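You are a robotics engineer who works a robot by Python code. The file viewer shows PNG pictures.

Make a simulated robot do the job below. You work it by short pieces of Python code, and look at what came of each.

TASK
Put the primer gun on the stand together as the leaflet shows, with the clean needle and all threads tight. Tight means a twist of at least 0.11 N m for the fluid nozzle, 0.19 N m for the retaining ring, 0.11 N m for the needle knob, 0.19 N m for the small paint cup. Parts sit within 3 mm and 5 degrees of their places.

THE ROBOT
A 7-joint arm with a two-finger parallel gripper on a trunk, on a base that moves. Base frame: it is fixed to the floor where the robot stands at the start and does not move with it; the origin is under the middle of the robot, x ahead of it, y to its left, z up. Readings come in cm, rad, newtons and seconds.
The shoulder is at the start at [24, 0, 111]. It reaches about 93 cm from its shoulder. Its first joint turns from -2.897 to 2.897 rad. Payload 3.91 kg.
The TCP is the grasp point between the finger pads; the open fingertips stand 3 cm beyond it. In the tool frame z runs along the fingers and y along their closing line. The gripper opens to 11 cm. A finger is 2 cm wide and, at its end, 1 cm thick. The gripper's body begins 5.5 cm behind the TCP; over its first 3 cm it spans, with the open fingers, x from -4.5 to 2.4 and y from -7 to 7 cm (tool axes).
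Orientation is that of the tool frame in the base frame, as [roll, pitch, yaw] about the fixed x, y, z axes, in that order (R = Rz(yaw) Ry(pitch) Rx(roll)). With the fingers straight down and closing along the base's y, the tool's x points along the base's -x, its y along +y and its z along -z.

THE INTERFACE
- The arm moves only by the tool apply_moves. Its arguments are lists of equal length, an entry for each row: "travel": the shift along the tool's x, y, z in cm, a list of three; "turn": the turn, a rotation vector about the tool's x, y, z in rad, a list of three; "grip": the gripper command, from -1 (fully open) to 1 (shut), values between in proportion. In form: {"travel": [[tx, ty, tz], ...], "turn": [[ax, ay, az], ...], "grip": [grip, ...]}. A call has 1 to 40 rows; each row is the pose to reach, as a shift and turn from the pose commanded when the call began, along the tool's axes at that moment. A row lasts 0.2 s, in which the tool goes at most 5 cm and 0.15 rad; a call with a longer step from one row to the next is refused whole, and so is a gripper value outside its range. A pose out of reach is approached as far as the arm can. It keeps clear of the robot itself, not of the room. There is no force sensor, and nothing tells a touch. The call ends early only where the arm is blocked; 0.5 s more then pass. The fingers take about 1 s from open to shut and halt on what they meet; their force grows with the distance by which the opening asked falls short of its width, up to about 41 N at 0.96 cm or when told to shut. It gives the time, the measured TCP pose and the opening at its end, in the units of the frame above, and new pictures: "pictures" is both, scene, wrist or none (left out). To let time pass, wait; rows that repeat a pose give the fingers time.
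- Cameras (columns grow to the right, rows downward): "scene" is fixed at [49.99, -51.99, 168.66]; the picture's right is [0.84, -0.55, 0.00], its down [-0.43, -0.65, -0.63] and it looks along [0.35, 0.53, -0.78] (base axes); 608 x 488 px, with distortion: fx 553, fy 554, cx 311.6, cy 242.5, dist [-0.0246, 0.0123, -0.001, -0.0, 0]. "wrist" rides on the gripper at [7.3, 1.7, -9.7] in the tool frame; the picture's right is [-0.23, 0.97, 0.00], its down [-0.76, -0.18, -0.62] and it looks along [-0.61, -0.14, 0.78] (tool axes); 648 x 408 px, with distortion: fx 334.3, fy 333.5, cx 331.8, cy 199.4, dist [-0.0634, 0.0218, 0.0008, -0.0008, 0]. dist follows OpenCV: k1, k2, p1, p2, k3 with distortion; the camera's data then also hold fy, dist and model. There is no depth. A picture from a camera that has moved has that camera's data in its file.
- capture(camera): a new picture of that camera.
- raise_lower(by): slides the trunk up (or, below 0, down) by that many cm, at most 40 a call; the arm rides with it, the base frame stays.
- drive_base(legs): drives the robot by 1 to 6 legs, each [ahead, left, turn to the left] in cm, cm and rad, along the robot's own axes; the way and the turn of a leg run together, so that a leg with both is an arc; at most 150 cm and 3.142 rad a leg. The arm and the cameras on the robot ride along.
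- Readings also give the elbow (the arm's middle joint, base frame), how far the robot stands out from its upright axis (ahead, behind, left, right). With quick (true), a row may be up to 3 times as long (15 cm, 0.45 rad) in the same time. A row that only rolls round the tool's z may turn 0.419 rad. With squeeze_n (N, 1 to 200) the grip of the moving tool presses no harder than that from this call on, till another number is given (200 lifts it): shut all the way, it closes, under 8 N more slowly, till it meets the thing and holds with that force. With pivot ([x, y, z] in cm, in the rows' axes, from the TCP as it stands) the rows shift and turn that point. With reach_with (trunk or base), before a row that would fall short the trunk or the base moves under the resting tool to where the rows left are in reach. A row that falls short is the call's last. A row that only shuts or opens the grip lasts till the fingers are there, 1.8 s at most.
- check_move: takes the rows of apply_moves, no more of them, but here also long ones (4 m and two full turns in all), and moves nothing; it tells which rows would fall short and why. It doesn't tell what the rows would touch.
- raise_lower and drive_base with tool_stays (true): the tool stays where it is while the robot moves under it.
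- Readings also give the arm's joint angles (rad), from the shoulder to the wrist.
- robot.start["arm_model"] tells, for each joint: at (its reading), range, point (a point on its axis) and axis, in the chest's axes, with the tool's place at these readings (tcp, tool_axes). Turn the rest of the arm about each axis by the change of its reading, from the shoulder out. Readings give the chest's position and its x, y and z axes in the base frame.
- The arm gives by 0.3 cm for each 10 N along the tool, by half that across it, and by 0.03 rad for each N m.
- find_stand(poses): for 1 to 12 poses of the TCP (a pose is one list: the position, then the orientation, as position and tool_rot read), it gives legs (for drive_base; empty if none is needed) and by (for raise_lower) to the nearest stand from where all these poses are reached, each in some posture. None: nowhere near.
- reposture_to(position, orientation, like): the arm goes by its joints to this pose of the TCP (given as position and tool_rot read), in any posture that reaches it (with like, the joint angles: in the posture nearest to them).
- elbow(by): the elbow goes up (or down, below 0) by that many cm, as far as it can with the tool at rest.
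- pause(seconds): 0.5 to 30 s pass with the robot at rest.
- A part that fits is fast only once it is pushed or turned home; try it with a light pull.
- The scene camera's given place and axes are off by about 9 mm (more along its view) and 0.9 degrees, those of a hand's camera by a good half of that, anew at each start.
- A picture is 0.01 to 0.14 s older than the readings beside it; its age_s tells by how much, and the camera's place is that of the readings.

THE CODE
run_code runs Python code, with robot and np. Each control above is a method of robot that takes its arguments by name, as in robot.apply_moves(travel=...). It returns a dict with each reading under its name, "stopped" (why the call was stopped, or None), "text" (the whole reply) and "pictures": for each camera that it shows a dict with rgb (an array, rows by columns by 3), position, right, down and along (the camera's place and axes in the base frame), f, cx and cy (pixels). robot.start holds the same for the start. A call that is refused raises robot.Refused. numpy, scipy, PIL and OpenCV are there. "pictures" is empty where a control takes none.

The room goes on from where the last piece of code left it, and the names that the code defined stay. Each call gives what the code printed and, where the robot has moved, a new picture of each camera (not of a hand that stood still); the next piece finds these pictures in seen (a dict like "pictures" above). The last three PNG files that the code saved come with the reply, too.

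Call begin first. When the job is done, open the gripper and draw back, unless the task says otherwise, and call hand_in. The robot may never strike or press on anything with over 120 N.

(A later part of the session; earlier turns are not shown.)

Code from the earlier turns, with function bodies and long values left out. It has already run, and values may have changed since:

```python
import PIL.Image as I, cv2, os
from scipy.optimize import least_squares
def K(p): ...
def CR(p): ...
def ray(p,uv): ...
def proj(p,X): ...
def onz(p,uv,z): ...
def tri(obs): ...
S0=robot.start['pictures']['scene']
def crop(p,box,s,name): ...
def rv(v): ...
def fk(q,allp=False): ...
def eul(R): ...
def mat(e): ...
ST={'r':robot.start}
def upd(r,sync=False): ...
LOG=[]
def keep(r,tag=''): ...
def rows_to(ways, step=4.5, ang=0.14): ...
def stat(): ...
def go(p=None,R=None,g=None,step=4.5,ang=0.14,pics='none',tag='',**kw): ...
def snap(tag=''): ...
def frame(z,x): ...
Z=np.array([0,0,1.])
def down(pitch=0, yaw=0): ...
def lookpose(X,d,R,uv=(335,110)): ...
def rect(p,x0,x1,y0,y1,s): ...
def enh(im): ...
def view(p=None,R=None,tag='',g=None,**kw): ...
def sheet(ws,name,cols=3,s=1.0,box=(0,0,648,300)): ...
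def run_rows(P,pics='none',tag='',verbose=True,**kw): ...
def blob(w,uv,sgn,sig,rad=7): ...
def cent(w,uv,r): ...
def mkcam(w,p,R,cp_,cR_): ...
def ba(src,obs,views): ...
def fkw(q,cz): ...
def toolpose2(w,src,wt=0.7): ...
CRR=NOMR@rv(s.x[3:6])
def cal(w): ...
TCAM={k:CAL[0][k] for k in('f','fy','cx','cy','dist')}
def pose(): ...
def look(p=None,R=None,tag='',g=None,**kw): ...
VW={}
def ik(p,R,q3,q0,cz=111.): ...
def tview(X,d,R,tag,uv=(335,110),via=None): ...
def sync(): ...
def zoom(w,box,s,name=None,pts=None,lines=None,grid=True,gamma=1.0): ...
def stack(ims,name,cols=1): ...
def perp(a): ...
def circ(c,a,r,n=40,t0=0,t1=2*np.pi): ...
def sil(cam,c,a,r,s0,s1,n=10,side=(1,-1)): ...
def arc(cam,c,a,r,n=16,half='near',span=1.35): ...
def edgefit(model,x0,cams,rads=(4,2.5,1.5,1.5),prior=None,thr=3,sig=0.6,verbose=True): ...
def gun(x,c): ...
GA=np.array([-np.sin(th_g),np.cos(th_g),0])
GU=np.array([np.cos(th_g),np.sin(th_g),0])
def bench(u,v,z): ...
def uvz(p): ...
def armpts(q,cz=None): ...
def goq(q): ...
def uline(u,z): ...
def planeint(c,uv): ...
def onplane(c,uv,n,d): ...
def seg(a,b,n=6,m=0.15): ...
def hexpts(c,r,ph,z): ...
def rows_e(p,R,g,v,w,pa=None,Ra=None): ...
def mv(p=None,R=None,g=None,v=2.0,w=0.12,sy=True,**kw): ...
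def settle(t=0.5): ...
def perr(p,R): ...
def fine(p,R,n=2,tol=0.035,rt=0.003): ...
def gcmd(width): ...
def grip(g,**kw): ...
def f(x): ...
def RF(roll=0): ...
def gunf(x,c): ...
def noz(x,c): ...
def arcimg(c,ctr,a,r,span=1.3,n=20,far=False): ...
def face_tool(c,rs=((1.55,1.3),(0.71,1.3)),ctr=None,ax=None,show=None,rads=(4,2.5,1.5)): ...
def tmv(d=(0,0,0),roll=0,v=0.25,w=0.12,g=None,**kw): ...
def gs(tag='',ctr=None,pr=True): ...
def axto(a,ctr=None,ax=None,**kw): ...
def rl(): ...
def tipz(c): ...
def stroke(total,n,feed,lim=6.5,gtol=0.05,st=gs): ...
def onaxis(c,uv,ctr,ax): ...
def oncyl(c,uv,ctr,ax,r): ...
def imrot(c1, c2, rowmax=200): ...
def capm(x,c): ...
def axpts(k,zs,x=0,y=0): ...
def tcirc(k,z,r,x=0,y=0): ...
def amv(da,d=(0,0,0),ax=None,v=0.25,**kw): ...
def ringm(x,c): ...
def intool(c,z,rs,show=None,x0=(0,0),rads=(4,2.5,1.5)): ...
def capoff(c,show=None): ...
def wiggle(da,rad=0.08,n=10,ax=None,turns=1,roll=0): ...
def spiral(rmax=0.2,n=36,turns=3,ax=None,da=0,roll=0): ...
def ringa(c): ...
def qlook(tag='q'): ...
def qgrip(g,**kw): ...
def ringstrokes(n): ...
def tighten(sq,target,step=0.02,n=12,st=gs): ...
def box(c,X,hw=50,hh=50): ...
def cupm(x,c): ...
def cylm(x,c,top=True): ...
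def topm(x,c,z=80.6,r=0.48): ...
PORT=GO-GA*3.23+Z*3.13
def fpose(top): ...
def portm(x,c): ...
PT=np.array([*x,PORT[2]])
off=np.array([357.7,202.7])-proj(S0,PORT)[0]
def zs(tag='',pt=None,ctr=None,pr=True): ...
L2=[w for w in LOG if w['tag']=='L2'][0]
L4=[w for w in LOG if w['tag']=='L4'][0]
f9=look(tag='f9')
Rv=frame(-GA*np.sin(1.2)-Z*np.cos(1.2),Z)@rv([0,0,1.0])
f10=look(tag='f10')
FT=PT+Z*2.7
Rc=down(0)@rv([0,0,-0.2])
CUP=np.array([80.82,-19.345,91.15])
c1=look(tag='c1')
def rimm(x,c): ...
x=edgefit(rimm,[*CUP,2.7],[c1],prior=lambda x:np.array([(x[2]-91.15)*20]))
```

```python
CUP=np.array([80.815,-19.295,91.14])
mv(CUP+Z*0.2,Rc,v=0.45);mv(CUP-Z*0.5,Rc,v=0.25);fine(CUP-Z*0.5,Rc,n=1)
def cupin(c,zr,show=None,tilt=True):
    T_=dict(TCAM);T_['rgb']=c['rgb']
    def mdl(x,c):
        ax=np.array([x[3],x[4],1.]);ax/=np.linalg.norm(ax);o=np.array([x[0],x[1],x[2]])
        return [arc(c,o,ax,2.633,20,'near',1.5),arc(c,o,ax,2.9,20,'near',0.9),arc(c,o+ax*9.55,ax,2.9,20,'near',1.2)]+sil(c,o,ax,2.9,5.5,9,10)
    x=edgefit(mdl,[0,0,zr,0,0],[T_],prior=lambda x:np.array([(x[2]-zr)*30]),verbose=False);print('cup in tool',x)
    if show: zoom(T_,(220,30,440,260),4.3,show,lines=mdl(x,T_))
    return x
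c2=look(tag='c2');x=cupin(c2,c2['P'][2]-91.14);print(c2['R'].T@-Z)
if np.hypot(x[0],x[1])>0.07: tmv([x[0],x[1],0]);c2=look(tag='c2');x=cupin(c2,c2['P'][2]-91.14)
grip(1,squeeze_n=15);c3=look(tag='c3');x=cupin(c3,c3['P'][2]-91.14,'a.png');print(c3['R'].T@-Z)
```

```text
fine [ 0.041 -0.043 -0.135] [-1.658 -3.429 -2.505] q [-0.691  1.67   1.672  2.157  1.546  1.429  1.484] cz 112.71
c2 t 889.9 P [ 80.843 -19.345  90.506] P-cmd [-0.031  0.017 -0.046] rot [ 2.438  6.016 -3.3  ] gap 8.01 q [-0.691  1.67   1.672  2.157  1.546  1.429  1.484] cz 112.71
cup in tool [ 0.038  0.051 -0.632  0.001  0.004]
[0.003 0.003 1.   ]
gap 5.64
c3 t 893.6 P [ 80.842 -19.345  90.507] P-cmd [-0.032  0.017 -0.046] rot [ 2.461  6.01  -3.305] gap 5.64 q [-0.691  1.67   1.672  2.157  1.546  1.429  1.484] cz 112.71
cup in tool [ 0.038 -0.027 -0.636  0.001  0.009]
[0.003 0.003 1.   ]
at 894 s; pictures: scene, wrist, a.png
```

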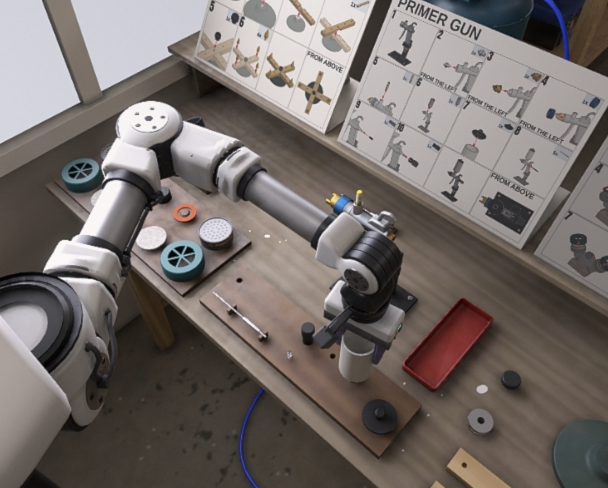

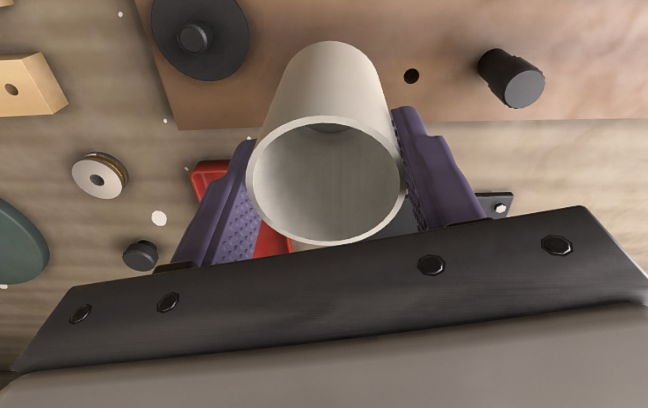

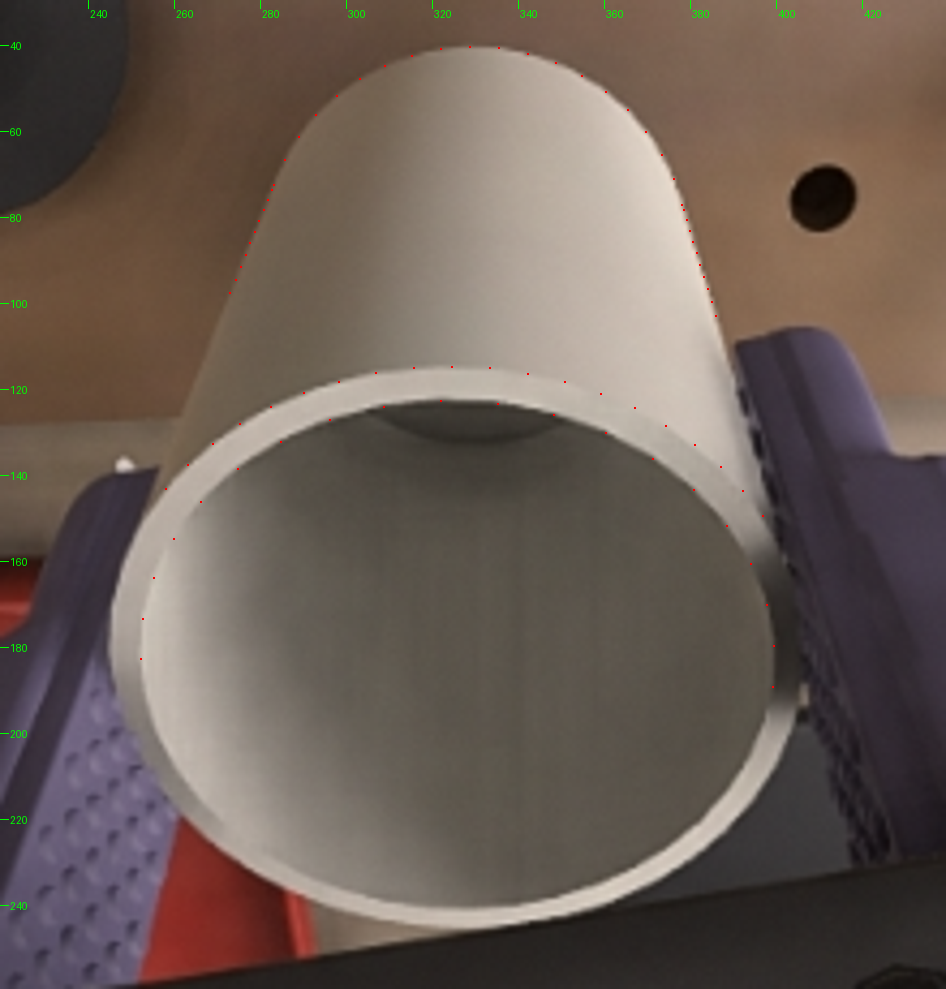

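```python
mv(ST['cp']+Z*2.5,sy=False,v=0.2);settle();print(pose()[0]-ST['cp']);mv(ST['cp']+Z*6,v=1.0)
c4=look(tag='c4');xcu=cupin(c4,-0.635)
r=robot.raise_lower(by=3.5,tool_stays=True);upd(r,True);sync();print(r['chest position'],r['trunk travel left (down, up)'],r['stopped'])
for zz in (111,117):
    q=ST['q'].copy()
    for q3 in (1.2,1.4,1.6):
        q,c_,el=ik(np.array([PT[0],PT[1],zz]),down(0)@rv([0,0,-1.5]),q3,q,r['chest position'][2]);print(zz,q,uvz(el))
```

```text
[-0.01   0.057  0.001]
c4 t 899.6 P [ 80.901 -19.407  99.119] P-cmd [ 0.027 -0.045  0.067] rot [-0.978 -0.684  0.894] gap 5.64 q [-0.707  1.772  1.487  2.136  1.36   1.531  1.51 ] cz 112.71
cup in tool [ 0.038 -0.029 -0.637  0.001  0.009]
[31.17, -16.68, 116.34] [-67.7, 0.5] None
111 [-0.747  1.591  1.2    1.569  1.549  1.942  0.811] [ 64.66   -1.972 118.371]
111 [-0.802  1.789  1.4    1.569  1.35   1.738  0.837] [ 62.876  -1.238 124.73 ]
111 [-0.817  1.992  1.6    1.569  1.15   1.545  0.901] [ 61.113  -2.41  130.968]
117 [-0.736  1.74   1.2    1.483  1.424  1.951  0.834] [ 64.373  -2.737 123.663]
117 [-0.79   1.927  1.4    1.483  1.224  1.762  0.884] [ 62.086  -2.613 129.489]
117 [-0.805  2.115  1.6    1.483  1.026  1.592  0.965] [ 59.945  -4.192 134.911]
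at 901 s; pictures: scene, wrist
```

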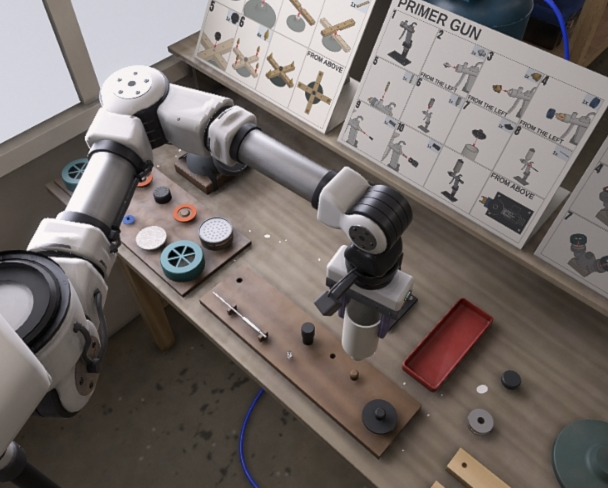

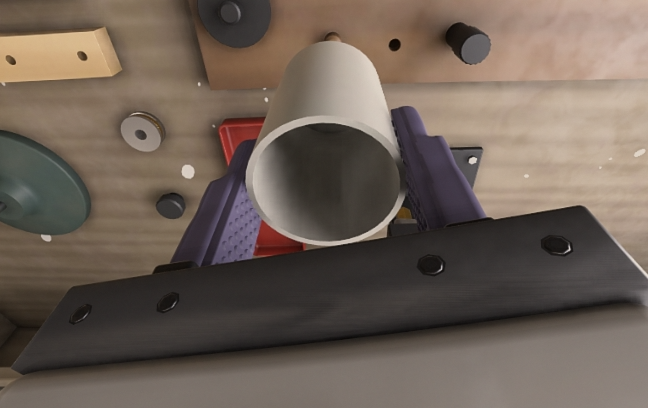

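```python
cax=np.array([xcu[3],xcu[4],1.]);cax/=np.linalg.norm(cax);cneck=xcu[:3]+cax*13.43
def align(R,axt,axw):
    a=R@axt;v=np.cross(a,axw);return rv(v/np.linalg.norm(v)*np.arcsin(np.linalg.norm(v)))@R if np.linalg.norm(v)>1e-9 else R
mv(np.array([*ST['cp'][:2],118.]),v=2.0)
mv(bench(78,-26,118),down(0)@rv([0,0,-2.2]),v=1.5,w=0.14);print(ST['q'])
Rk=align(down(0)@rv([0,0,-4.4]),cax,-Z)
mv(bench(80,-24.5,118),Rk,v=1.5,w=0.14);print(ST['q'])
pk=PT+Z*4.2-Rk@cneck
mv(pk+Z*1.0,Rk,v=1.2);mv(pk,Rk,v=0.3);fine(pk,Rk,n=2)
c5=look(tag='c5');cupin(c5,-0.635);sc=robot.capture(camera='scene')['pictures']['scene'];zs('neck',cneck)
SS=dict(S0);SS['rgb']=sc['rgb'];SS['cx']=S0['cx']+off[0];SS['cy']=S0['cy']+off[1]
zoom(SS,(320,140,400,230),10,'a.png',lines=[circ(c5['P']+c5['R']@cneck,Z,1.25,24),circ(PT,Z,0.8,16)])
```

```text
[-1.007  1.958  1.234  1.904  1.091  1.735 -0.065]
[-1.011  2.014  1.304  1.824  1.061  1.709 -2.166]
fine [-0.002  0.029  0.02 ] [ 2.215 -2.698 -0.085] q [-0.796  1.974  1.464  1.487  1.173  1.709 -1.998] cz 116.11
c5 t 918.5 P [ 93.143  -1.084 116.183] P-cmd [ 0.064  0.03  -0.07 ] rot [-6.795  0.375  2.572] gap 5.64 q [-0.796  1.974  1.464  1.487  1.173  1.709 -1.998] cz 116.11
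cup in tool [ 0.031 -0.029 -0.636  0.001  0.008]
neck cmd h 4.29 | h 4.217 u 0.046 a 0.048 | lag -0.073 | rlag [-6.4  0.4  2.7] q7 -1.998 gap 5.64 cz 116.11
at 919 s; pictures: scene, wrist, a.png
```

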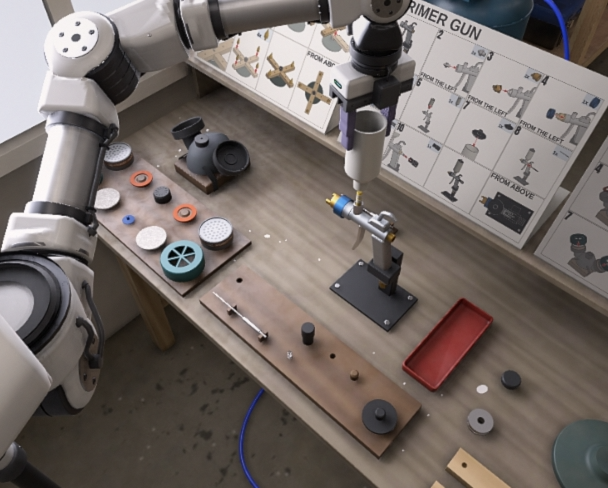

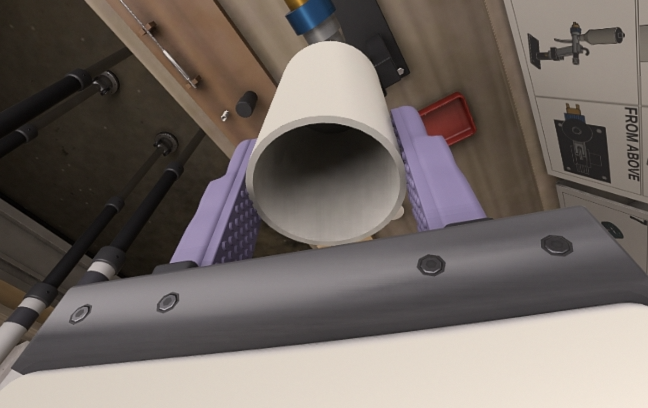

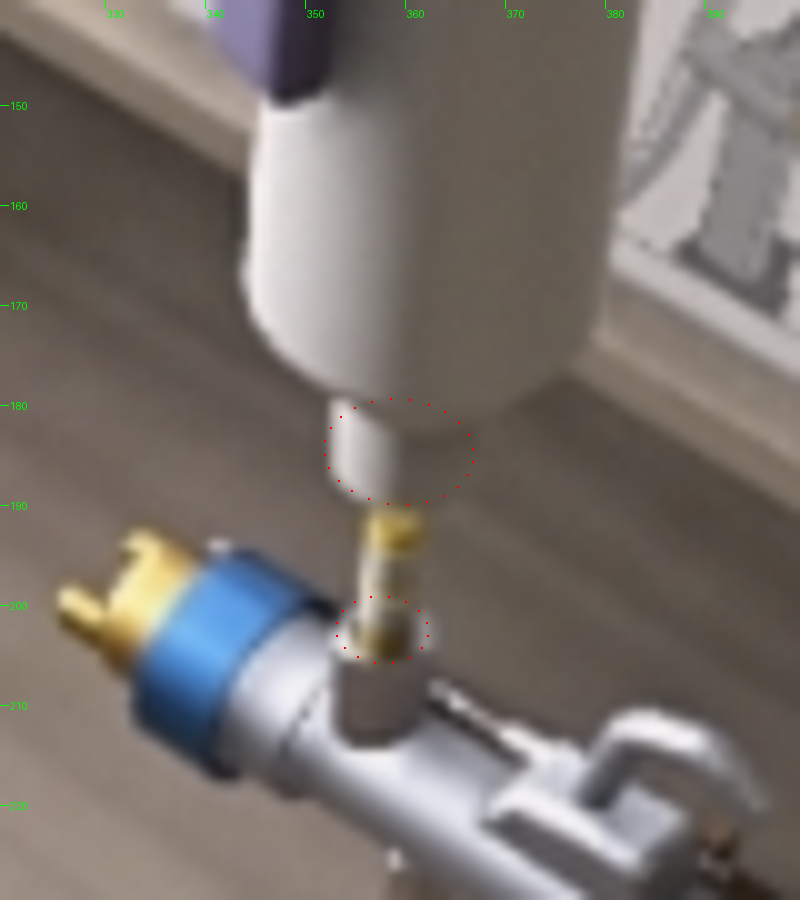

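```python
mv(ST['cp']-0.04*GU-0.04*GA-Z*1.1,sy=False,v=0.25);settle();h0,l0=zs('start',cneck)
for k in range(26):
    amv(-0.2 if k<3 or k>8 else -0.3,ax=Z,v=0.1);settle();h,l=zs(str(k),cneck)
    if l>0.1: break
c6=look(tag='c6');cupin(c6,-0.635);sc=robot.capture(camera='scene')['pictures']['scene'];SS['rgb']=sc['rgb']
zoom(SS,(320,150,400,230),10,'a.png',lines=[circ(c6['P']+c6['R']@cneck,Z,1.25,24)])
```

```text
start cmd h 3.19 | h 3.056 u 0.000 a -0.014 | lag -0.133 | rlag [-7.7  0.6  2.7] q7 -2.007 gap 5.64 cz 116.11
0 cmd h 2.99 | h 2.972 u -0.045 a -0.004 | lag -0.017 | rlag [-6.  -0.1  2. ] q7 -2.009 gap 5.64 cz 116.11
1 cmd h 2.79 | h 2.727 u 0.010 a 0.046 | lag -0.063 | rlag [-8.1  0.9  1.9] q7 -2.009 gap 5.64 cz 116.11
2 cmd h 2.59 | h 2.486 u -0.010 a -0.018 | lag -0.104 | rlag [-7.5  0.8  1.8] q7 -2.012 gap 5.64 cz 116.11
3 cmd h 2.29 | h 2.174 u -0.059 a -0.078 | lag -0.115 | rlag [-6.3 -0.9  2.5] q7 -2.014 gap 5.65 cz 116.11
4 cmd h 1.99 | h 1.875 u -0.004 a -0.053 | lag -0.114 | rlag [-7.8 -0.3  1.8] q7 -2.016 gap 5.65 cz 116.11
5 cmd h 1.69 | h 1.660 u -0.012 a -0.013 | lag -0.029 | rlag [-7.4  0.8  0.1] q7 -2.018 gap 5.65 cz 116.11
6 cmd h 1.39 | h 1.347 u -0.070 a -0.089 | lag -0.043 | rlag [-7.   0.7  2.7] q7 -2.019 gap 5.65 cz 116.11
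7 cmd h 1.09 | h 1.057 u 0.001 a -0.144 | lag -0.032 | rlag [-8.6  0.1  3.8] q7 -2.019 gap 5.65 cz 116.11
8 cmd h 0.79 | h 0.704 u -0.054 a -0.032 | lag -0.085 | rlag [-6.4 -0.4  2.2] q7 -2.021 gap 5.65 cz 116.11
9 cmd h 0.59 | h 0.464 u 0.013 a -0.032 | lag -0.126 | rlag [-7.3  1.2  1.8] q7 -2.023 gap 5.65 cz 116.11
10 cmd h 0.39 | h 0.363 u 0.017 a -0.044 | lag -0.026 | rlag [-7.6  0.1  1.7] q7 -2.023 gap 5.65 cz 116.11
11 cmd h 0.19 | h 0.067 u -0.023 a -0.054 | lag -0.123 | rlag [-6.6 -0.   1.9] q7 -2.025 gap 5.65 cz 116.11
12 cmd h -0.01 | h -0.120 u -0.057 a 0.004 | lag -0.109 | rlag [-6.3  0.5  2.2] q7 -2.025 gap 5.65 cz 116.11
13 cmd h -0.21 | h -0.392 u -0.044 a -0.034 | lag -0.181 | rlag [-6.6  1.4  3.4] q7 -2.026 gap 5.65 cz 116.11
14 cmd h -0.41 | h -0.410 u 0.004 a 0.035 | lag 0.001 | rlag [-7.7 -0.   1.9] q7 -2.026 gap 5.65 cz 116.11
15 cmd h -0.61 | h -0.554 u -0.056 a 0.028 | lag 0.056 | rlag [-6.6  0.7  1.3] q7 -2.028 gap 5.65 cz 116.12
16 cmd h -0.81 | h -0.602 u -0.002 a 0.078 | lag 0.208 | rlag [-7.3  2.1 -1. ] q7 -2.030 gap 5.65 cz 116.12
c6 t 946.2 P [ 93.068  -1.093 111.373] P-cmd [0.017 0.07  0.22 ] rot [-7.617  1.909 -0.618] gap 5.65 q [-0.812  1.92   1.517  1.56   1.222  1.632 -2.03 ] cz 116.12
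cup in tool [ 0.051 -0.021 -0.633 -0.003  0.005]
at 946 s; pictures: scene, wrist, a.png
```

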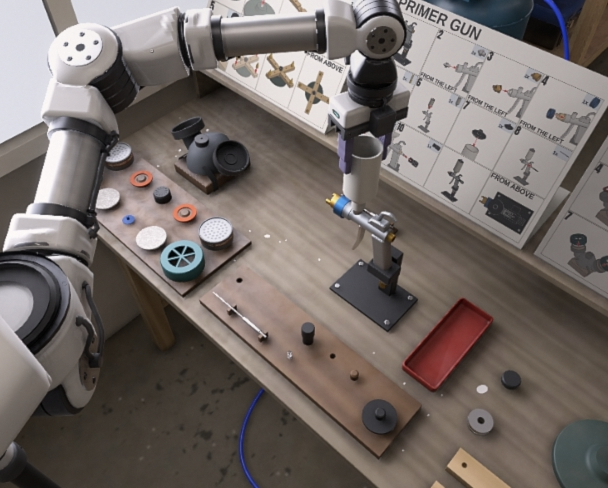

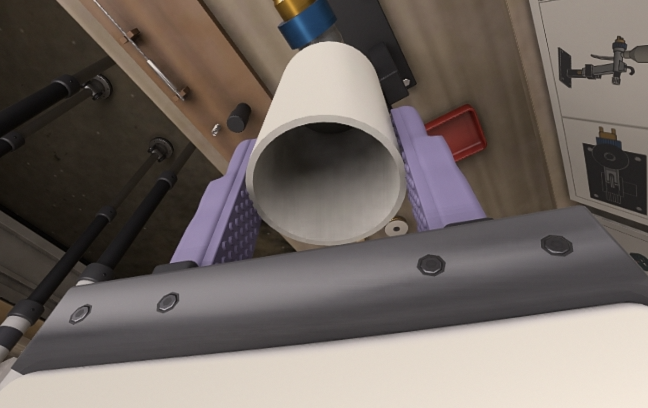

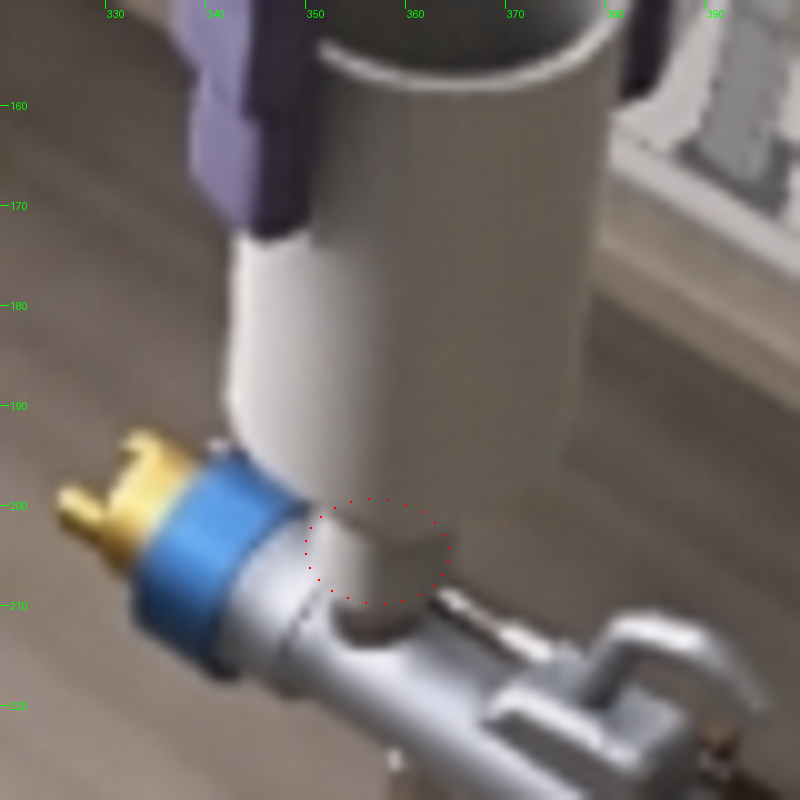

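```python
ST['cR']=ST['cR']@rv([-0.007,0.0004,0.002]);ST['cp']=ST['cp']+Z*(-0.08)
cc=np.array([0.03,0.0,1.0])
def vroll(th_,dz=0,w=0.12,g=None,c=None):
    c=cc if c is None else c
    p0,R0=ST['cp'].copy(),ST['cR'].copy();o=p0+R0@c;g=ST['g'] if g is None else g
    m=int(np.ceil(abs(th_)/w));k=min(3,m//2+1);sp=np.concatenate([np.arange(1,k)/k,np.ones(max(1,m-k+1)),np.arange(k-1,0,-1)/k]);t=np.cumsum(sp)/sp.sum()
    rows=[(o+rv(-Z*th_*a)@(p0-o)+Z*dz*a,rv(-Z*th_*a)@R0,g) for a in t]
    for s_ in range(0,len(rows),20): run_rows(rows[s_:s_+20],verbose=False)
amv(0.08,ax=Z);settle();zs('eased',cneck)
for k in range(6):
    vroll(0.7,-0.015);settle();zs(str(k),cneck)
c7=look(tag='c7');cupin(c7,-0.635);print(uvz(np.array(ST['r']['elbow'])))
for k in range(4):
    amv(0.13,ax=Z);settle();zs('pull',cneck)
```

```text
eased cmd h -0.81 | h -0.602 u -0.001 a 0.075 | lag 0.208 | rlag [-0.3  1.5 -1.4] q7 -2.028 gap 5.65 cz 116.12
0 cmd h -0.83 | h -0.525 u 0.011 a -0.045 | lag 0.301 | rlag [-1.5  2.3 -4.5] q7 -1.356 gap 5.65 cz 116.30
1 cmd h -0.84 | h -0.561 u -0.011 a -0.068 | lag 0.280 | rlag [-2.5  0.9  0.4] q7 -0.661 gap 5.65 cz 116.30
2 cmd h -0.86 | h -0.599 u -0.046 a -0.040 | lag 0.257 | rlag [-0.8  2.1 -2. ] q7 0.037 gap 5.65 cz 116.14
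3 cmd h -0.87 | h -0.623 u -0.061 a -0.059 | lag 0.248 | rlag [ 0.   2.  -3.9] q7 0.728 gap 5.65 cz 116.14
4 cmd h -0.89 | h -0.653 u -0.067 a -0.001 | lag 0.232 | rlag [-0.5  1.3 -2.8] q7 1.435 gap 5.65 cz 115.98
5 cmd h -0.90 | h -0.637 u -0.140 a 0.035 | lag 0.264 | rlag [-2.6  0.3 -2.8] q7 2.133 gap 5.65 cz 116.39
c7 t 961.9 P [ 93.076  -1.087 111.325] P-cmd [0.003 0.025 0.262] rot [-2.546  0.264 -2.84 ] gap 5.65 q [-0.801  1.784  1.388  1.566  1.351  1.749  2.133] cz 116.39
cup in tool [ 0.052 -0.023 -0.634 -0.005  0.006]
[ 62.937  -1.223 124.66 ]
pull cmd h -0.77 | h -0.657 u -0.136 a 0.048 | lag 0.114 | rlag [-2.6  0.3 -2.8] q7 2.133 gap 5.65 cz 116.39
pull cmd h -0.64 | h -0.657 u -0.136 a 0.050 | lag -0.016 | rlag [-2.6  0.3 -2.8] q7 2.133 gap 5.65 cz 116.39
pull cmd h -0.51 | h -0.667 u -0.154 a 0.120 | lag -0.156 | rlag [-2.8  0.3 -3.6] q7 2.133 gap 5.65 cz 116.38
pull cmd h -0.38 | h -0.617 u -0.119 a 0.011 | lag -0.237 | rlag [-1.3 -0.2 -0.4] q7 2.135 gap 5.65 cz 116.38
at 965 s; pictures: scene, wrist
```

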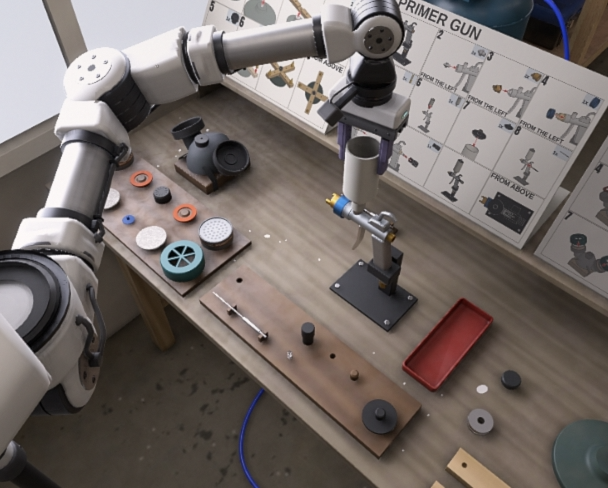

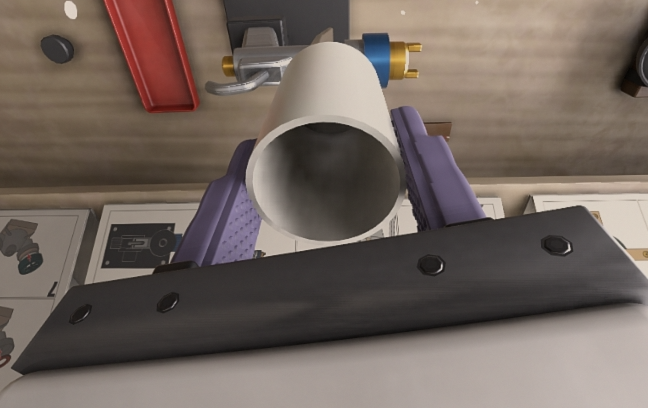

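```python
import io,contextlib
def quiet(f,*a,**k):
    with contextlib.redirect_stdout(io.StringIO()): return f(*a,**k)
amv(-0.2,ax=Z);RIM=111.95
def cupstrokes(n):
    global RIM
    for i in range(n):
        qgrip(gcmd(8.0));vroll(-4.2,w=0.14);c=qlook();x=quiet(cupin,c,c['P'][2]-RIM);r0=rl()
        dz=(RIM-0.635)-c['P'][2];ctr=x[:2]+x[3:5]*1.6
        mv(ST['cp']+ST['cR']@np.array([0.7*(ctr[0]-0.03),0.7*(ctr[1]+0.01),0])+Z*dz*0.7,sy=False,v=0.2)
        gp=qgrip(1,squeeze_n=9)
        if gp>5.85: settle(1.0);print('late',gp,ST['r']['finger_gap'])
        print(i,'cup',x,'axis world',c['R']@np.array([x[3],x[4],1]),'free rlag %.1f'%r0);L=[]
        for k in range(8):
            vroll(0.525,-0.012);settle();L.append(round(rl(),1));RIM-=0.012
            if L[-1]<-8.5: zs('RESIST %s'%np.array(L),cneck);return k+1
        zs('end %s'%np.array(L),cneck)
    return 0
res=cupstrokes(3)
sc=robot.capture(camera='scene')['pictures']['scene'];SS['rgb']=sc['rgb'];zoom(SS,(320,150,400,230),10,'a.png',lines=[circ(PT-Z*0.6,Z,1.25,24)])
```

```text
0 cup [ 0.089  0.02  -0.584 -0.     0.007] axis world [ 0.001  0.    -1.   ] free rlag -3.2
end [ 1.3  1.7 -1.3 -2.3  0.3 -0.7 -2.4 -2.7] cmd h -0.71 | h -0.642 u -0.067 a 0.105 | lag 0.069 | rlag [-2.2 -0.5 -2.7] q7 2.140 gap 5.66 cz 116.15
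1 cup [ 0.03  -0.016 -0.624 -0.002  0.005] axis world [-0.001 -0.001 -1.   ] free rlag -2.3
end [ 1.5 -1.  -0.3 -0.   1.9 -1.5 -5.4 -2.8] cmd h -0.81 | h -0.772 u -0.130 a 0.096 | lag 0.037 | rlag [-4.7 -0.3 -2.8] q7 2.129 gap 5.62 cz 116.31
2 cup [ 0.008 -0.03  -0.5   -0.001  0.009] axis world [ 0.001 -0.001 -1.   ] free rlag -3.8
end [-1.2 -0.4 -2.2  2.  -1.1 -1.7 -2.2  1.2] cmd h -0.99 | h -0.941 u -0.137 a 0.004 | lag 0.053 | rlag [-1.5 -0.7  1.2] q7 2.133 gap 5.62 cz 116.01
at 1059 s; pictures: scene, wrist, a.png
```

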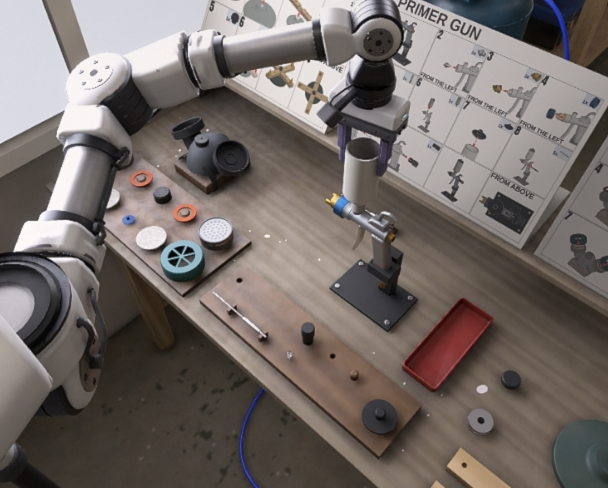

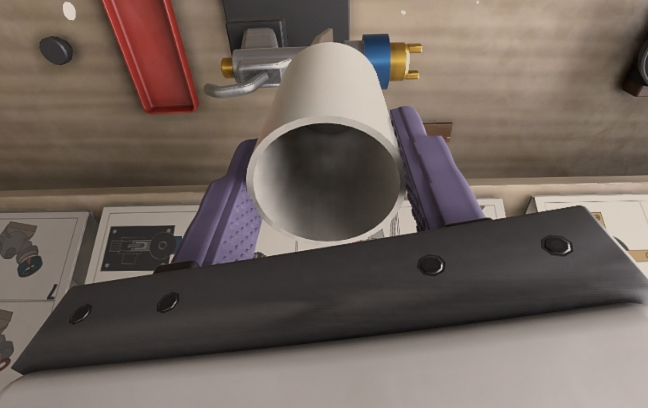

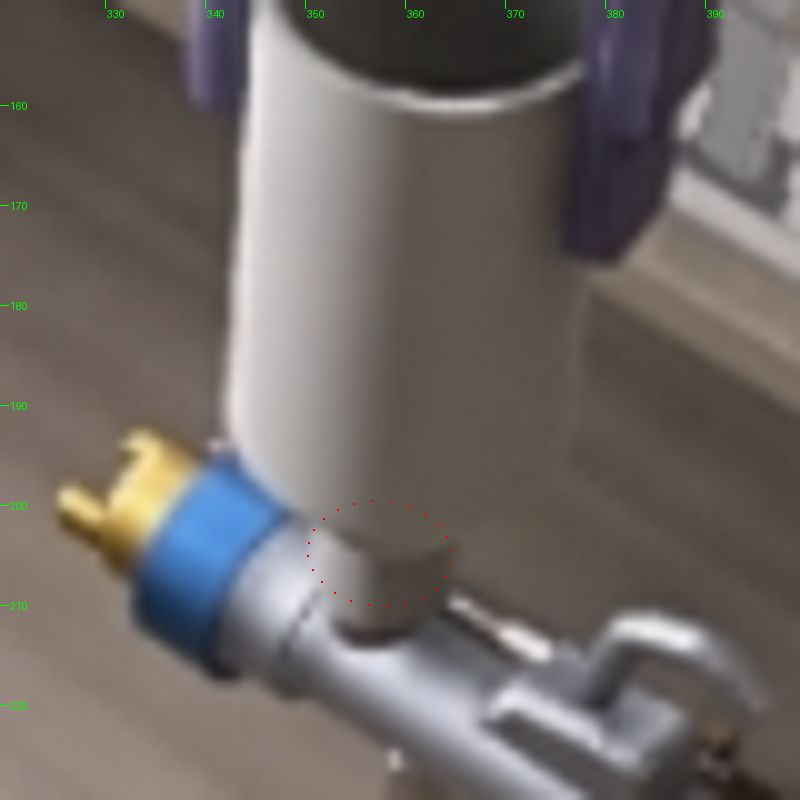

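```python
res=cupstrokes(3)
sc=robot.capture(camera='scene')['pictures']['scene'];SS['rgb']=sc['rgb'];zoom(SS,(320,150,400,230),10,'a.png',lines=[circ(PT-Z*0.6,Z,1.25,24)])
```

```text
0 cup [ 0.013 -0.015 -0.628 -0.001  0.008] axis world [ 0. -0. -1.] free rlag -1.4
RESIST [ 3.7  2.3  0.2 -9.9] cmd h -0.99 | h -0.863 u -0.108 a -0.102 | lag 0.127 | rlag [-4.4 -1.4 -9.9] q7 0.026 gap 5.62 cz 116.38
at 1080 s; pictures: scene, wrist, a.png
```

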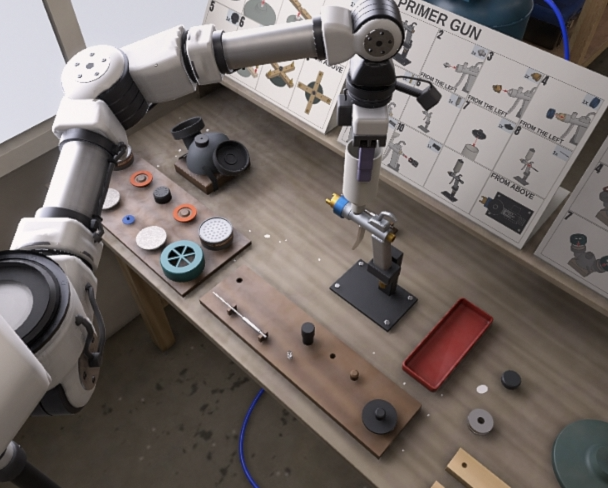

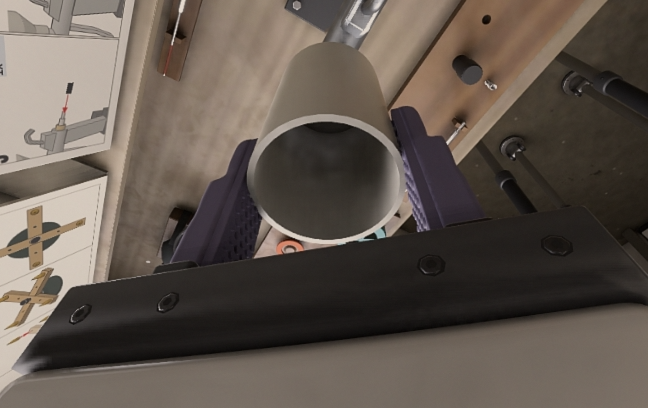

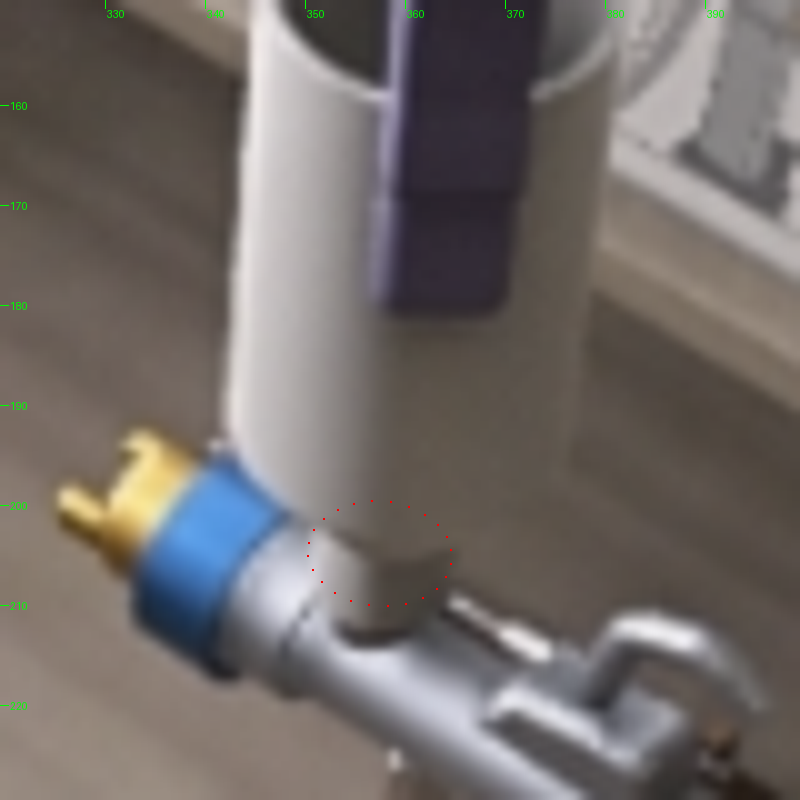

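```python
def imrot(c1,c2):
    g1_,g2_=[cv2.cvtColor(c['rgb'],cv2.COLOR_RGB2GRAY) for c in (c1,c2)]
    m=np.zeros_like(g1_);m[5:125,5:240]=255;m[5:250,5:110]=255;m[5:90,420:640]=255;m[5:185,540:640]=255
    p=cv2.goodFeaturesToTrack(g1_,200,0.01,6,mask=m);q,st_,er=cv2.calcOpticalFlowPyrLK(g1_,g2_,p,None,winSize=(17,17));ok=st_[:,0]==1
    def d(u):
        x=cv2.undistortPoints(u.astype(float),K(c1),c1['dist'])[:,0];x=np.c_[x,np.ones(len(x))]@CRR.T;return x/np.linalg.norm(x,axis=1)[:,None]
    a_,b_=d(p[ok]),d(q[ok]);s_=least_squares(lambda w:((b_@rv(w).T)-a_).ravel()*334,np.zeros(3),loss='cauchy',f_scale=0.2)
    return s_.x*1000
prev=qlook();qgrip(gcmd(8.0));c=qlook();w_=imrot(prev,c);print('springback',w_,w_[2]/30);zs('free',cneck)
c1=tighten(15,11,step=0.015,st=lambda t:zs(t,cneck))
qgrip(gcmd(8.0));c2=qlook();w_=imrot(c1,c2);print('springback',w_,w_[2]/30);zs('free',cneck);x=cupin(c2,c2['P'][2]-RIM);print(RIM,c2['R']@np.array([x[3],x[4],1]))
```

```text
springback [-1.23  -0.546  8.481] 0.2826893534762846
free cmd h -0.99 | h -0.817 u -0.051 a -0.104 | lag 0.172 | rlag [-2.7  0.1 -2. ] q7 0.033 gap 7.97 cz 116.38
on closing -0.4
0 imlag -10.9 cmd h -0.99 | h -0.813 u -0.049 a -0.063 | lag 0.176 | rlag [ -2.7   0.4 -13.4] q7 0.038 gap 5.65 cz 116.38
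1 imlag -19.6 cmd h -0.99 | h -0.861 u -0.061 a -0.085 | lag 0.128 | rlag [ -3.9   0.9 -21. ] q7 0.045 gap 5.64 cz 116.38
springback [-2.812 -3.338 14.854] 0.49513536174187067
free cmd h -0.99 | h -0.845 u -0.123 a -0.050 | lag 0.144 | rlag [-3.6  1.4 -2.3] q7 0.063 gap 7.96 cz 116.38
cup in tool [ 0.073 -0.033 -0.441 -0.004  0.003]
111.61399999999999 [-0.002  0.    -1.   ]
at 1090 s; pictures: scene, wrist
```

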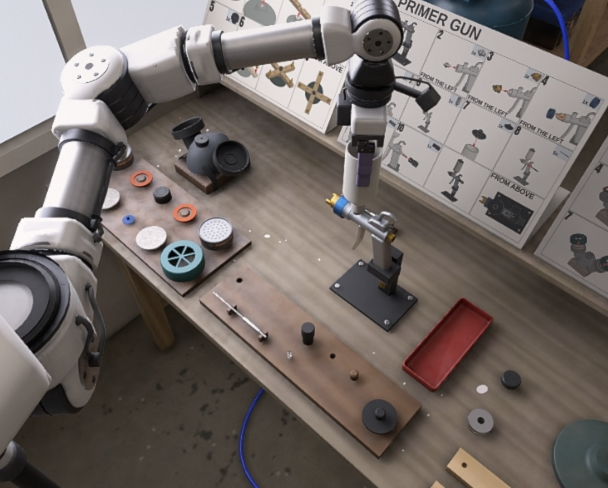

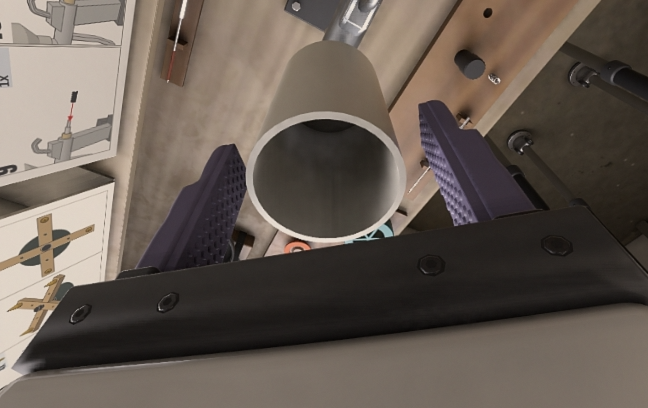

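```python
amv(6,ax=Z,v=0.6);RIMC=np.array([PT[0],PT[1],RIM])
Rl=down(0)@rv([0,0,-0.6])
mv(RIMC+Z*6,Rl,w=0.12);c8=look(tag='c8')
x=edgefit(rimm,[*RIMC,2.63],[c8],prior=lambda x:np.array([(x[3]-2.633)*100]));zoom(c8,(230,0,430,200),4,'b.png',lines=rimm(x,c8));xrim=x.copy()
X,e=tri([(VW['s2'],(289.3,86.5)),(VW['s3'],(224.5,58.3)),(VW['c3'],(191.5,38))]);print(X,e)
def lidm(x,c):
    o=np.array([x[0],x[1],0]);rd,zd,rk,zk,zu=x[2:7]
    return [arc(c,o+Z*zd,Z,rd,20,'far',1.4),arc(c,o+Z*zu,Z,rd,14,'near',0.9),arc(c,o+Z*zk,Z,rk,12,'far',1.3)]+sil(c,o,Z,rk,zk-0.9,zk-0.3,4)
cs=[VW[k] for k in('s2','s3','c3','c4')]
xl=edgefit(lidm,[X[0],X[1],2.9,78.8,0.85,X[2],78.5],cs,thr=1.5)
stack([zoom(c,box(c,[X[0],X[1],79],60,50),4,lines=lidm(xl,c),gamma=0.6) for c in cs],'a.png',2)
```

```text
c8 t 1097.0 P [ 93.027  -1.088 117.604] P-cmd [-0.088 -0.018 -0.01 ] rot [-5.819 -4.013 -0.869] gap 7.96 q [-0.766  1.854  1.302  1.473  1.309  1.861  1.758] cz 116.12
fit [ 93.076  -1.078 111.539   2.632] med 0.12765075268754889 n 77 / 81
[ 80.009 -27.926  79.712] [array([-0.1, -0.8]), array([0.3, 0.3]), array([-0.2,  0.8])]
fit [ 79.97  -27.821   2.987  78.517   0.736  79.837  78.084] med 0.24490454224475727 n 180 / 216
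at 1097 s; pictures: scene, wrist, b.png, a.png
```

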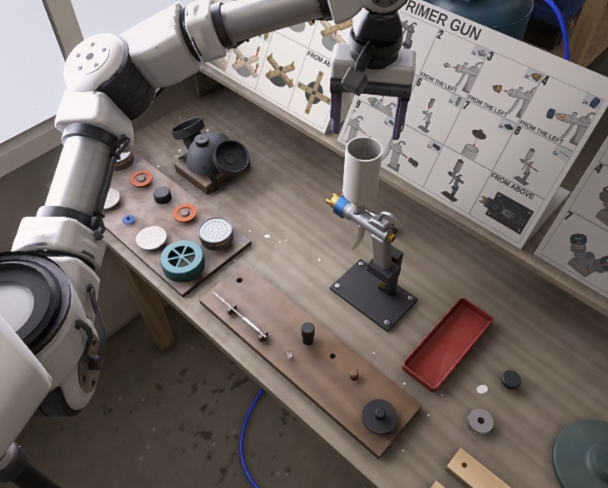

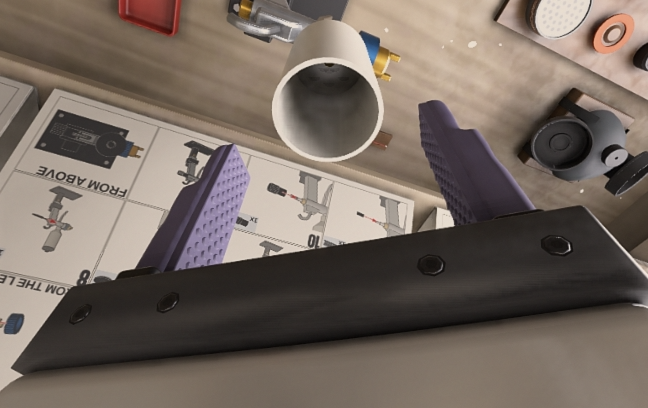

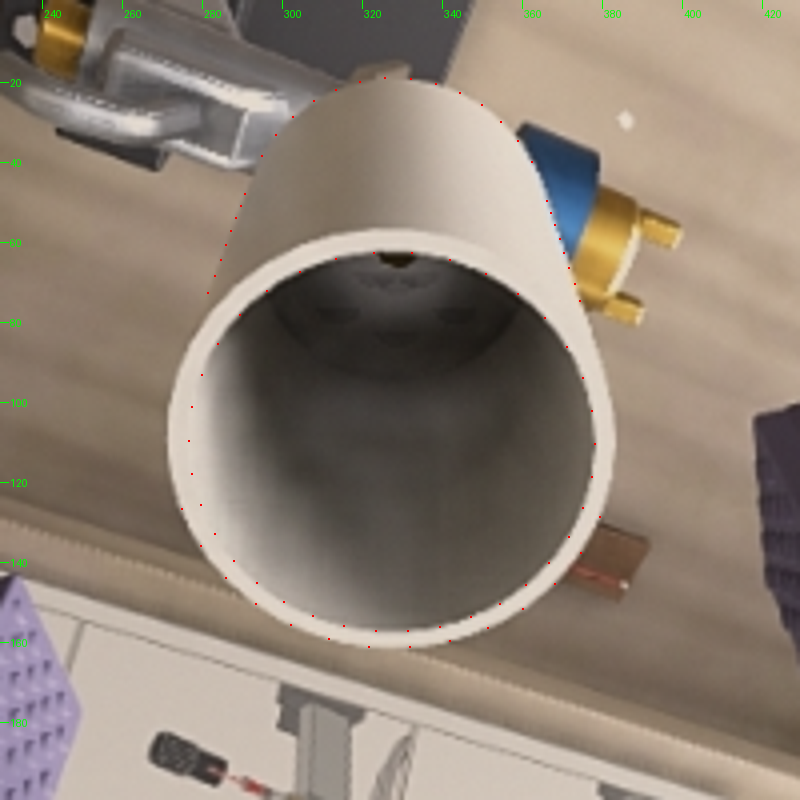

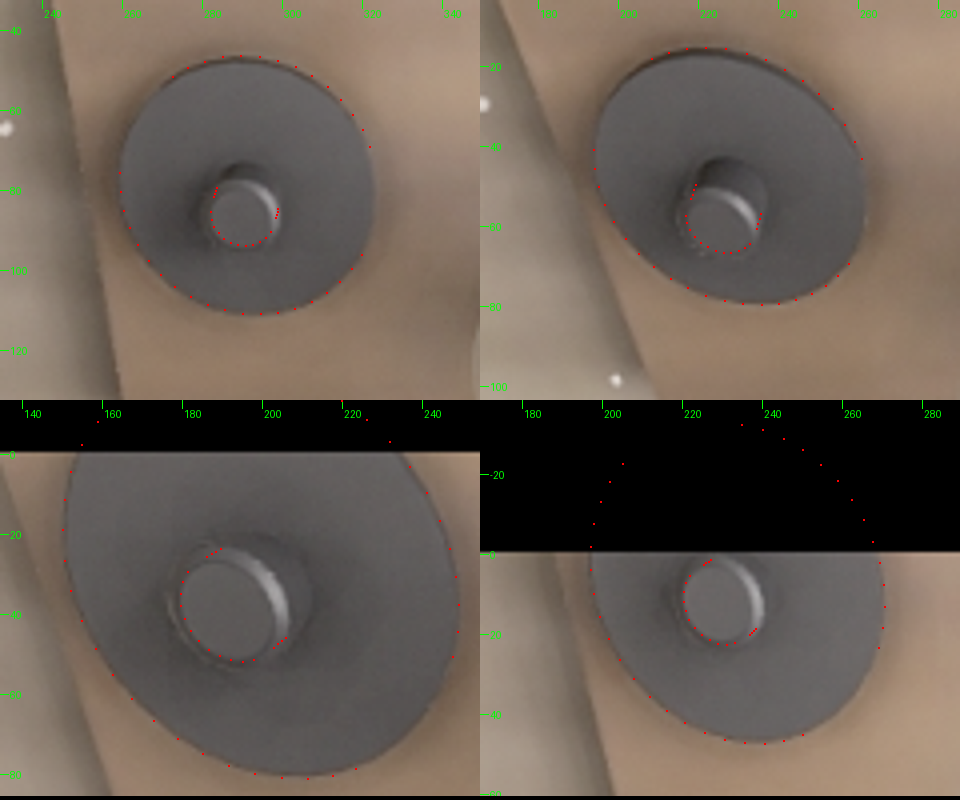

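```python
LID=np.array([79.97,-27.82,0]);Rl=down(0)@rv([0,0,-0.2])
mv(bench(73,-35,117),Rl,g=gcmd(3.2),v=1.8);mv(LID+Z*95,Rl,v=2);mv(LID+Z*85.5,Rl,v=0.9);fine(LID+Z*85.5,Rl,n=1)
l1=look(tag='l1')
def lidm(x,c):
    o=np.array([x[0],x[1],0]);rd,zd,rk,zk,zu=x[2:7]
    return [arc(c,o+Z*zd,Z,rd,20,'far',1.4),arc(c,o+Z*zu,Z,rd,14,'near',0.9),circ(o+Z*zk,Z,rk,24)]
cs=[VW[k] for k in('s2','s3','c3','l1')]
xl=edgefit(lidm,[79.97,-27.82,2.99,78.5,0.73,79.85,78.15],cs,thr=1.5,rads=(2.5,1.5,1.5))
zoom(l1,(250,50,410,200),6,'a.png',lines=lidm(xl,l1)+[circ([xl[0],xl[1],xl[3]],Z,0.9,20)],gamma=0.6)
```

```text
fine [-0.102 -0.086  0.073] [ 1.018 -0.778  1.107] q [-0.424  1.593  1.866  2.079  1.698  1.304  1.271] cz 116.21
l1 t 1108.9 P [ 79.874 -27.905  85.571] P-cmd [ 0.042 -0.02  -0.028] rot [-0.94  -3.921 -2.693] gap 3.2 q [-0.424  1.593  1.866  2.079  1.698  1.304  1.271] cz 116.21
fit [ 79.931 -27.792   2.971  78.627   0.803  79.861  78.139] med 0.2562279899742446 n 204 / 232
at 1109 s; pictures: scene, wrist, a.png
```

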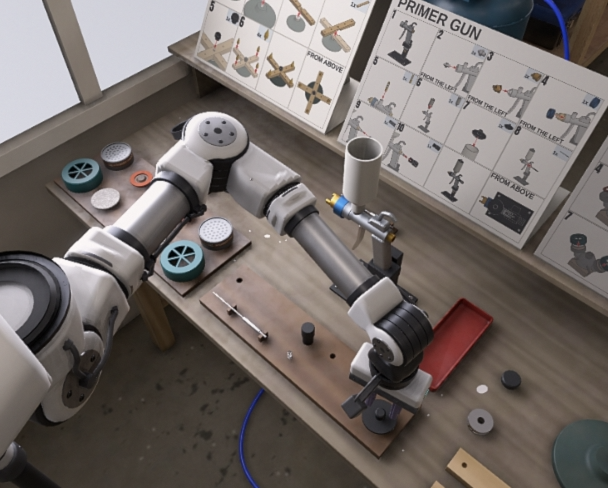

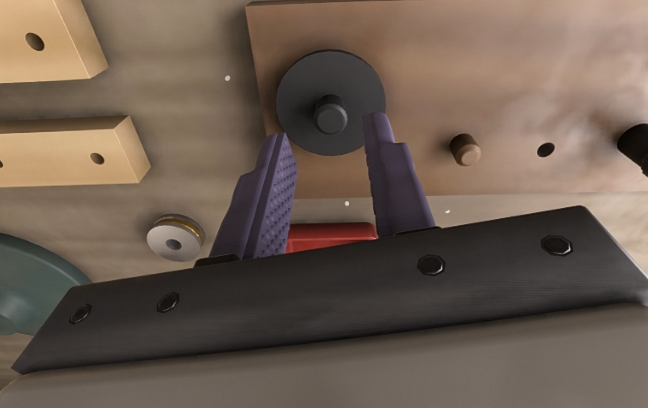

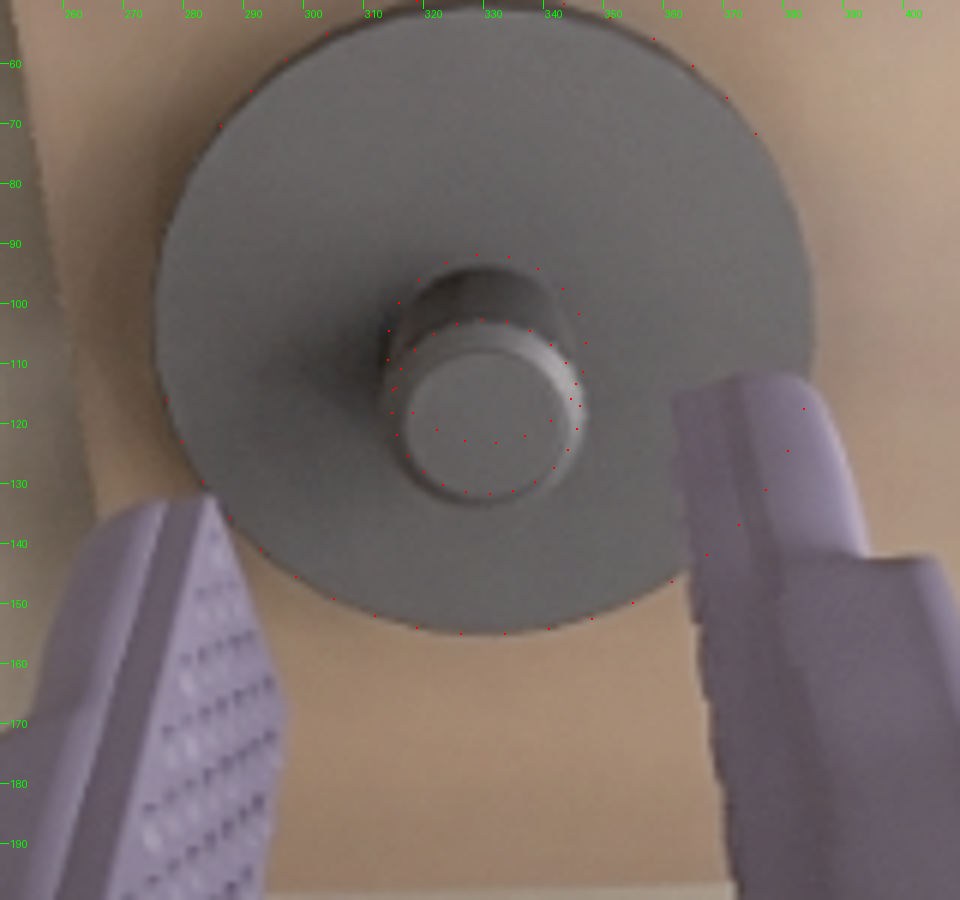

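```python
LP=np.array([79.94,-27.80,81.72])
mv(LP+Z*0.5,Rl,v=0.35);mv(LP,Rl,v=0.2);fine(LP,Rl,n=1)
def lidin(c,zd,show=None):
    T_=dict(TCAM);T_['rgb']=c['rgb'];ez=np.array([0,0,1.])
    def mdl(x,c):
        o=np.array([x[0],x[1],0]);return [arc(c,o+ez*(zd+0.4),ez,2.97,24,'near',1.15),circ(o+ez*(zd-1.42),ez,0.66,24)]
    x=edgefit(mdl,[0,0],[T_],thr=1.5,verbose=False);print('lid in tool',x)
    if show: zoom(T_,(250,60,410,220),6,show,lines=mdl(x,T_),gamma=0.6)
    return x
l2=look(tag='l2');x=lidin(l2,l2['P'][2]-78.6)
if np.hypot(*x)>0.08: tmv([x[0],x[1],0]);l2=look(tag='l2');x=lidin(l2,l2['P'][2]-78.6)
grip(1,squeeze_n=25);l3=look(tag='l3');zd=l3['P'][2]-78.6;lidin(l3,zd);lax=l3['R'].T@-Z
mv(ST['cp']+Z*1,sy=False,v=0.25);mv(ST['cp']+Z*8,v=1.2);l4=look(tag='l4');xli=lidin(l4,zd,'a.png');print(zd,lax)
```

```text
fine [-0.021  0.036  0.008] [-7.819  2.657  2.272] q [-0.415  1.541  1.937  2.042  1.766  1.253  1.276] cz 116.21
l2 t 1114.6 P [ 79.914 -27.776  81.728] P-cmd [ 0.022 -0.022 -0.03 ] rot [ 6.135  2.792 -4.334] gap 3.2 q [-0.415  1.541  1.937  2.042  1.766  1.253  1.276] cz 116.21
lid in tool [-0.046 -0.039]
gap 1.62
l3 t 1116.8 P [ 79.914 -27.776  81.746] P-cmd [ 0.022 -0.022 -0.012] rot [ 6.166  2.78  -4.335] gap 1.62 q [-0.415  1.541  1.937  2.042  1.766  1.253  1.276] cz 116.21
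lid in tool [-0.051  0.017]
l4 t 1121.1 P [ 79.945 -27.741  90.759] P-cmd [0.054 0.013 0.001] rot [-0.414  0.523  0.298] gap 1.62 q [-0.452  1.669  1.765  2.11   1.581  1.349  1.29 ] cz 116.21
lid in tool [-0.042  0.004]
3.146204536880248 [-0.006  0.006  1.   ]
at 1121 s; pictures: scene, wrist, a.png
```

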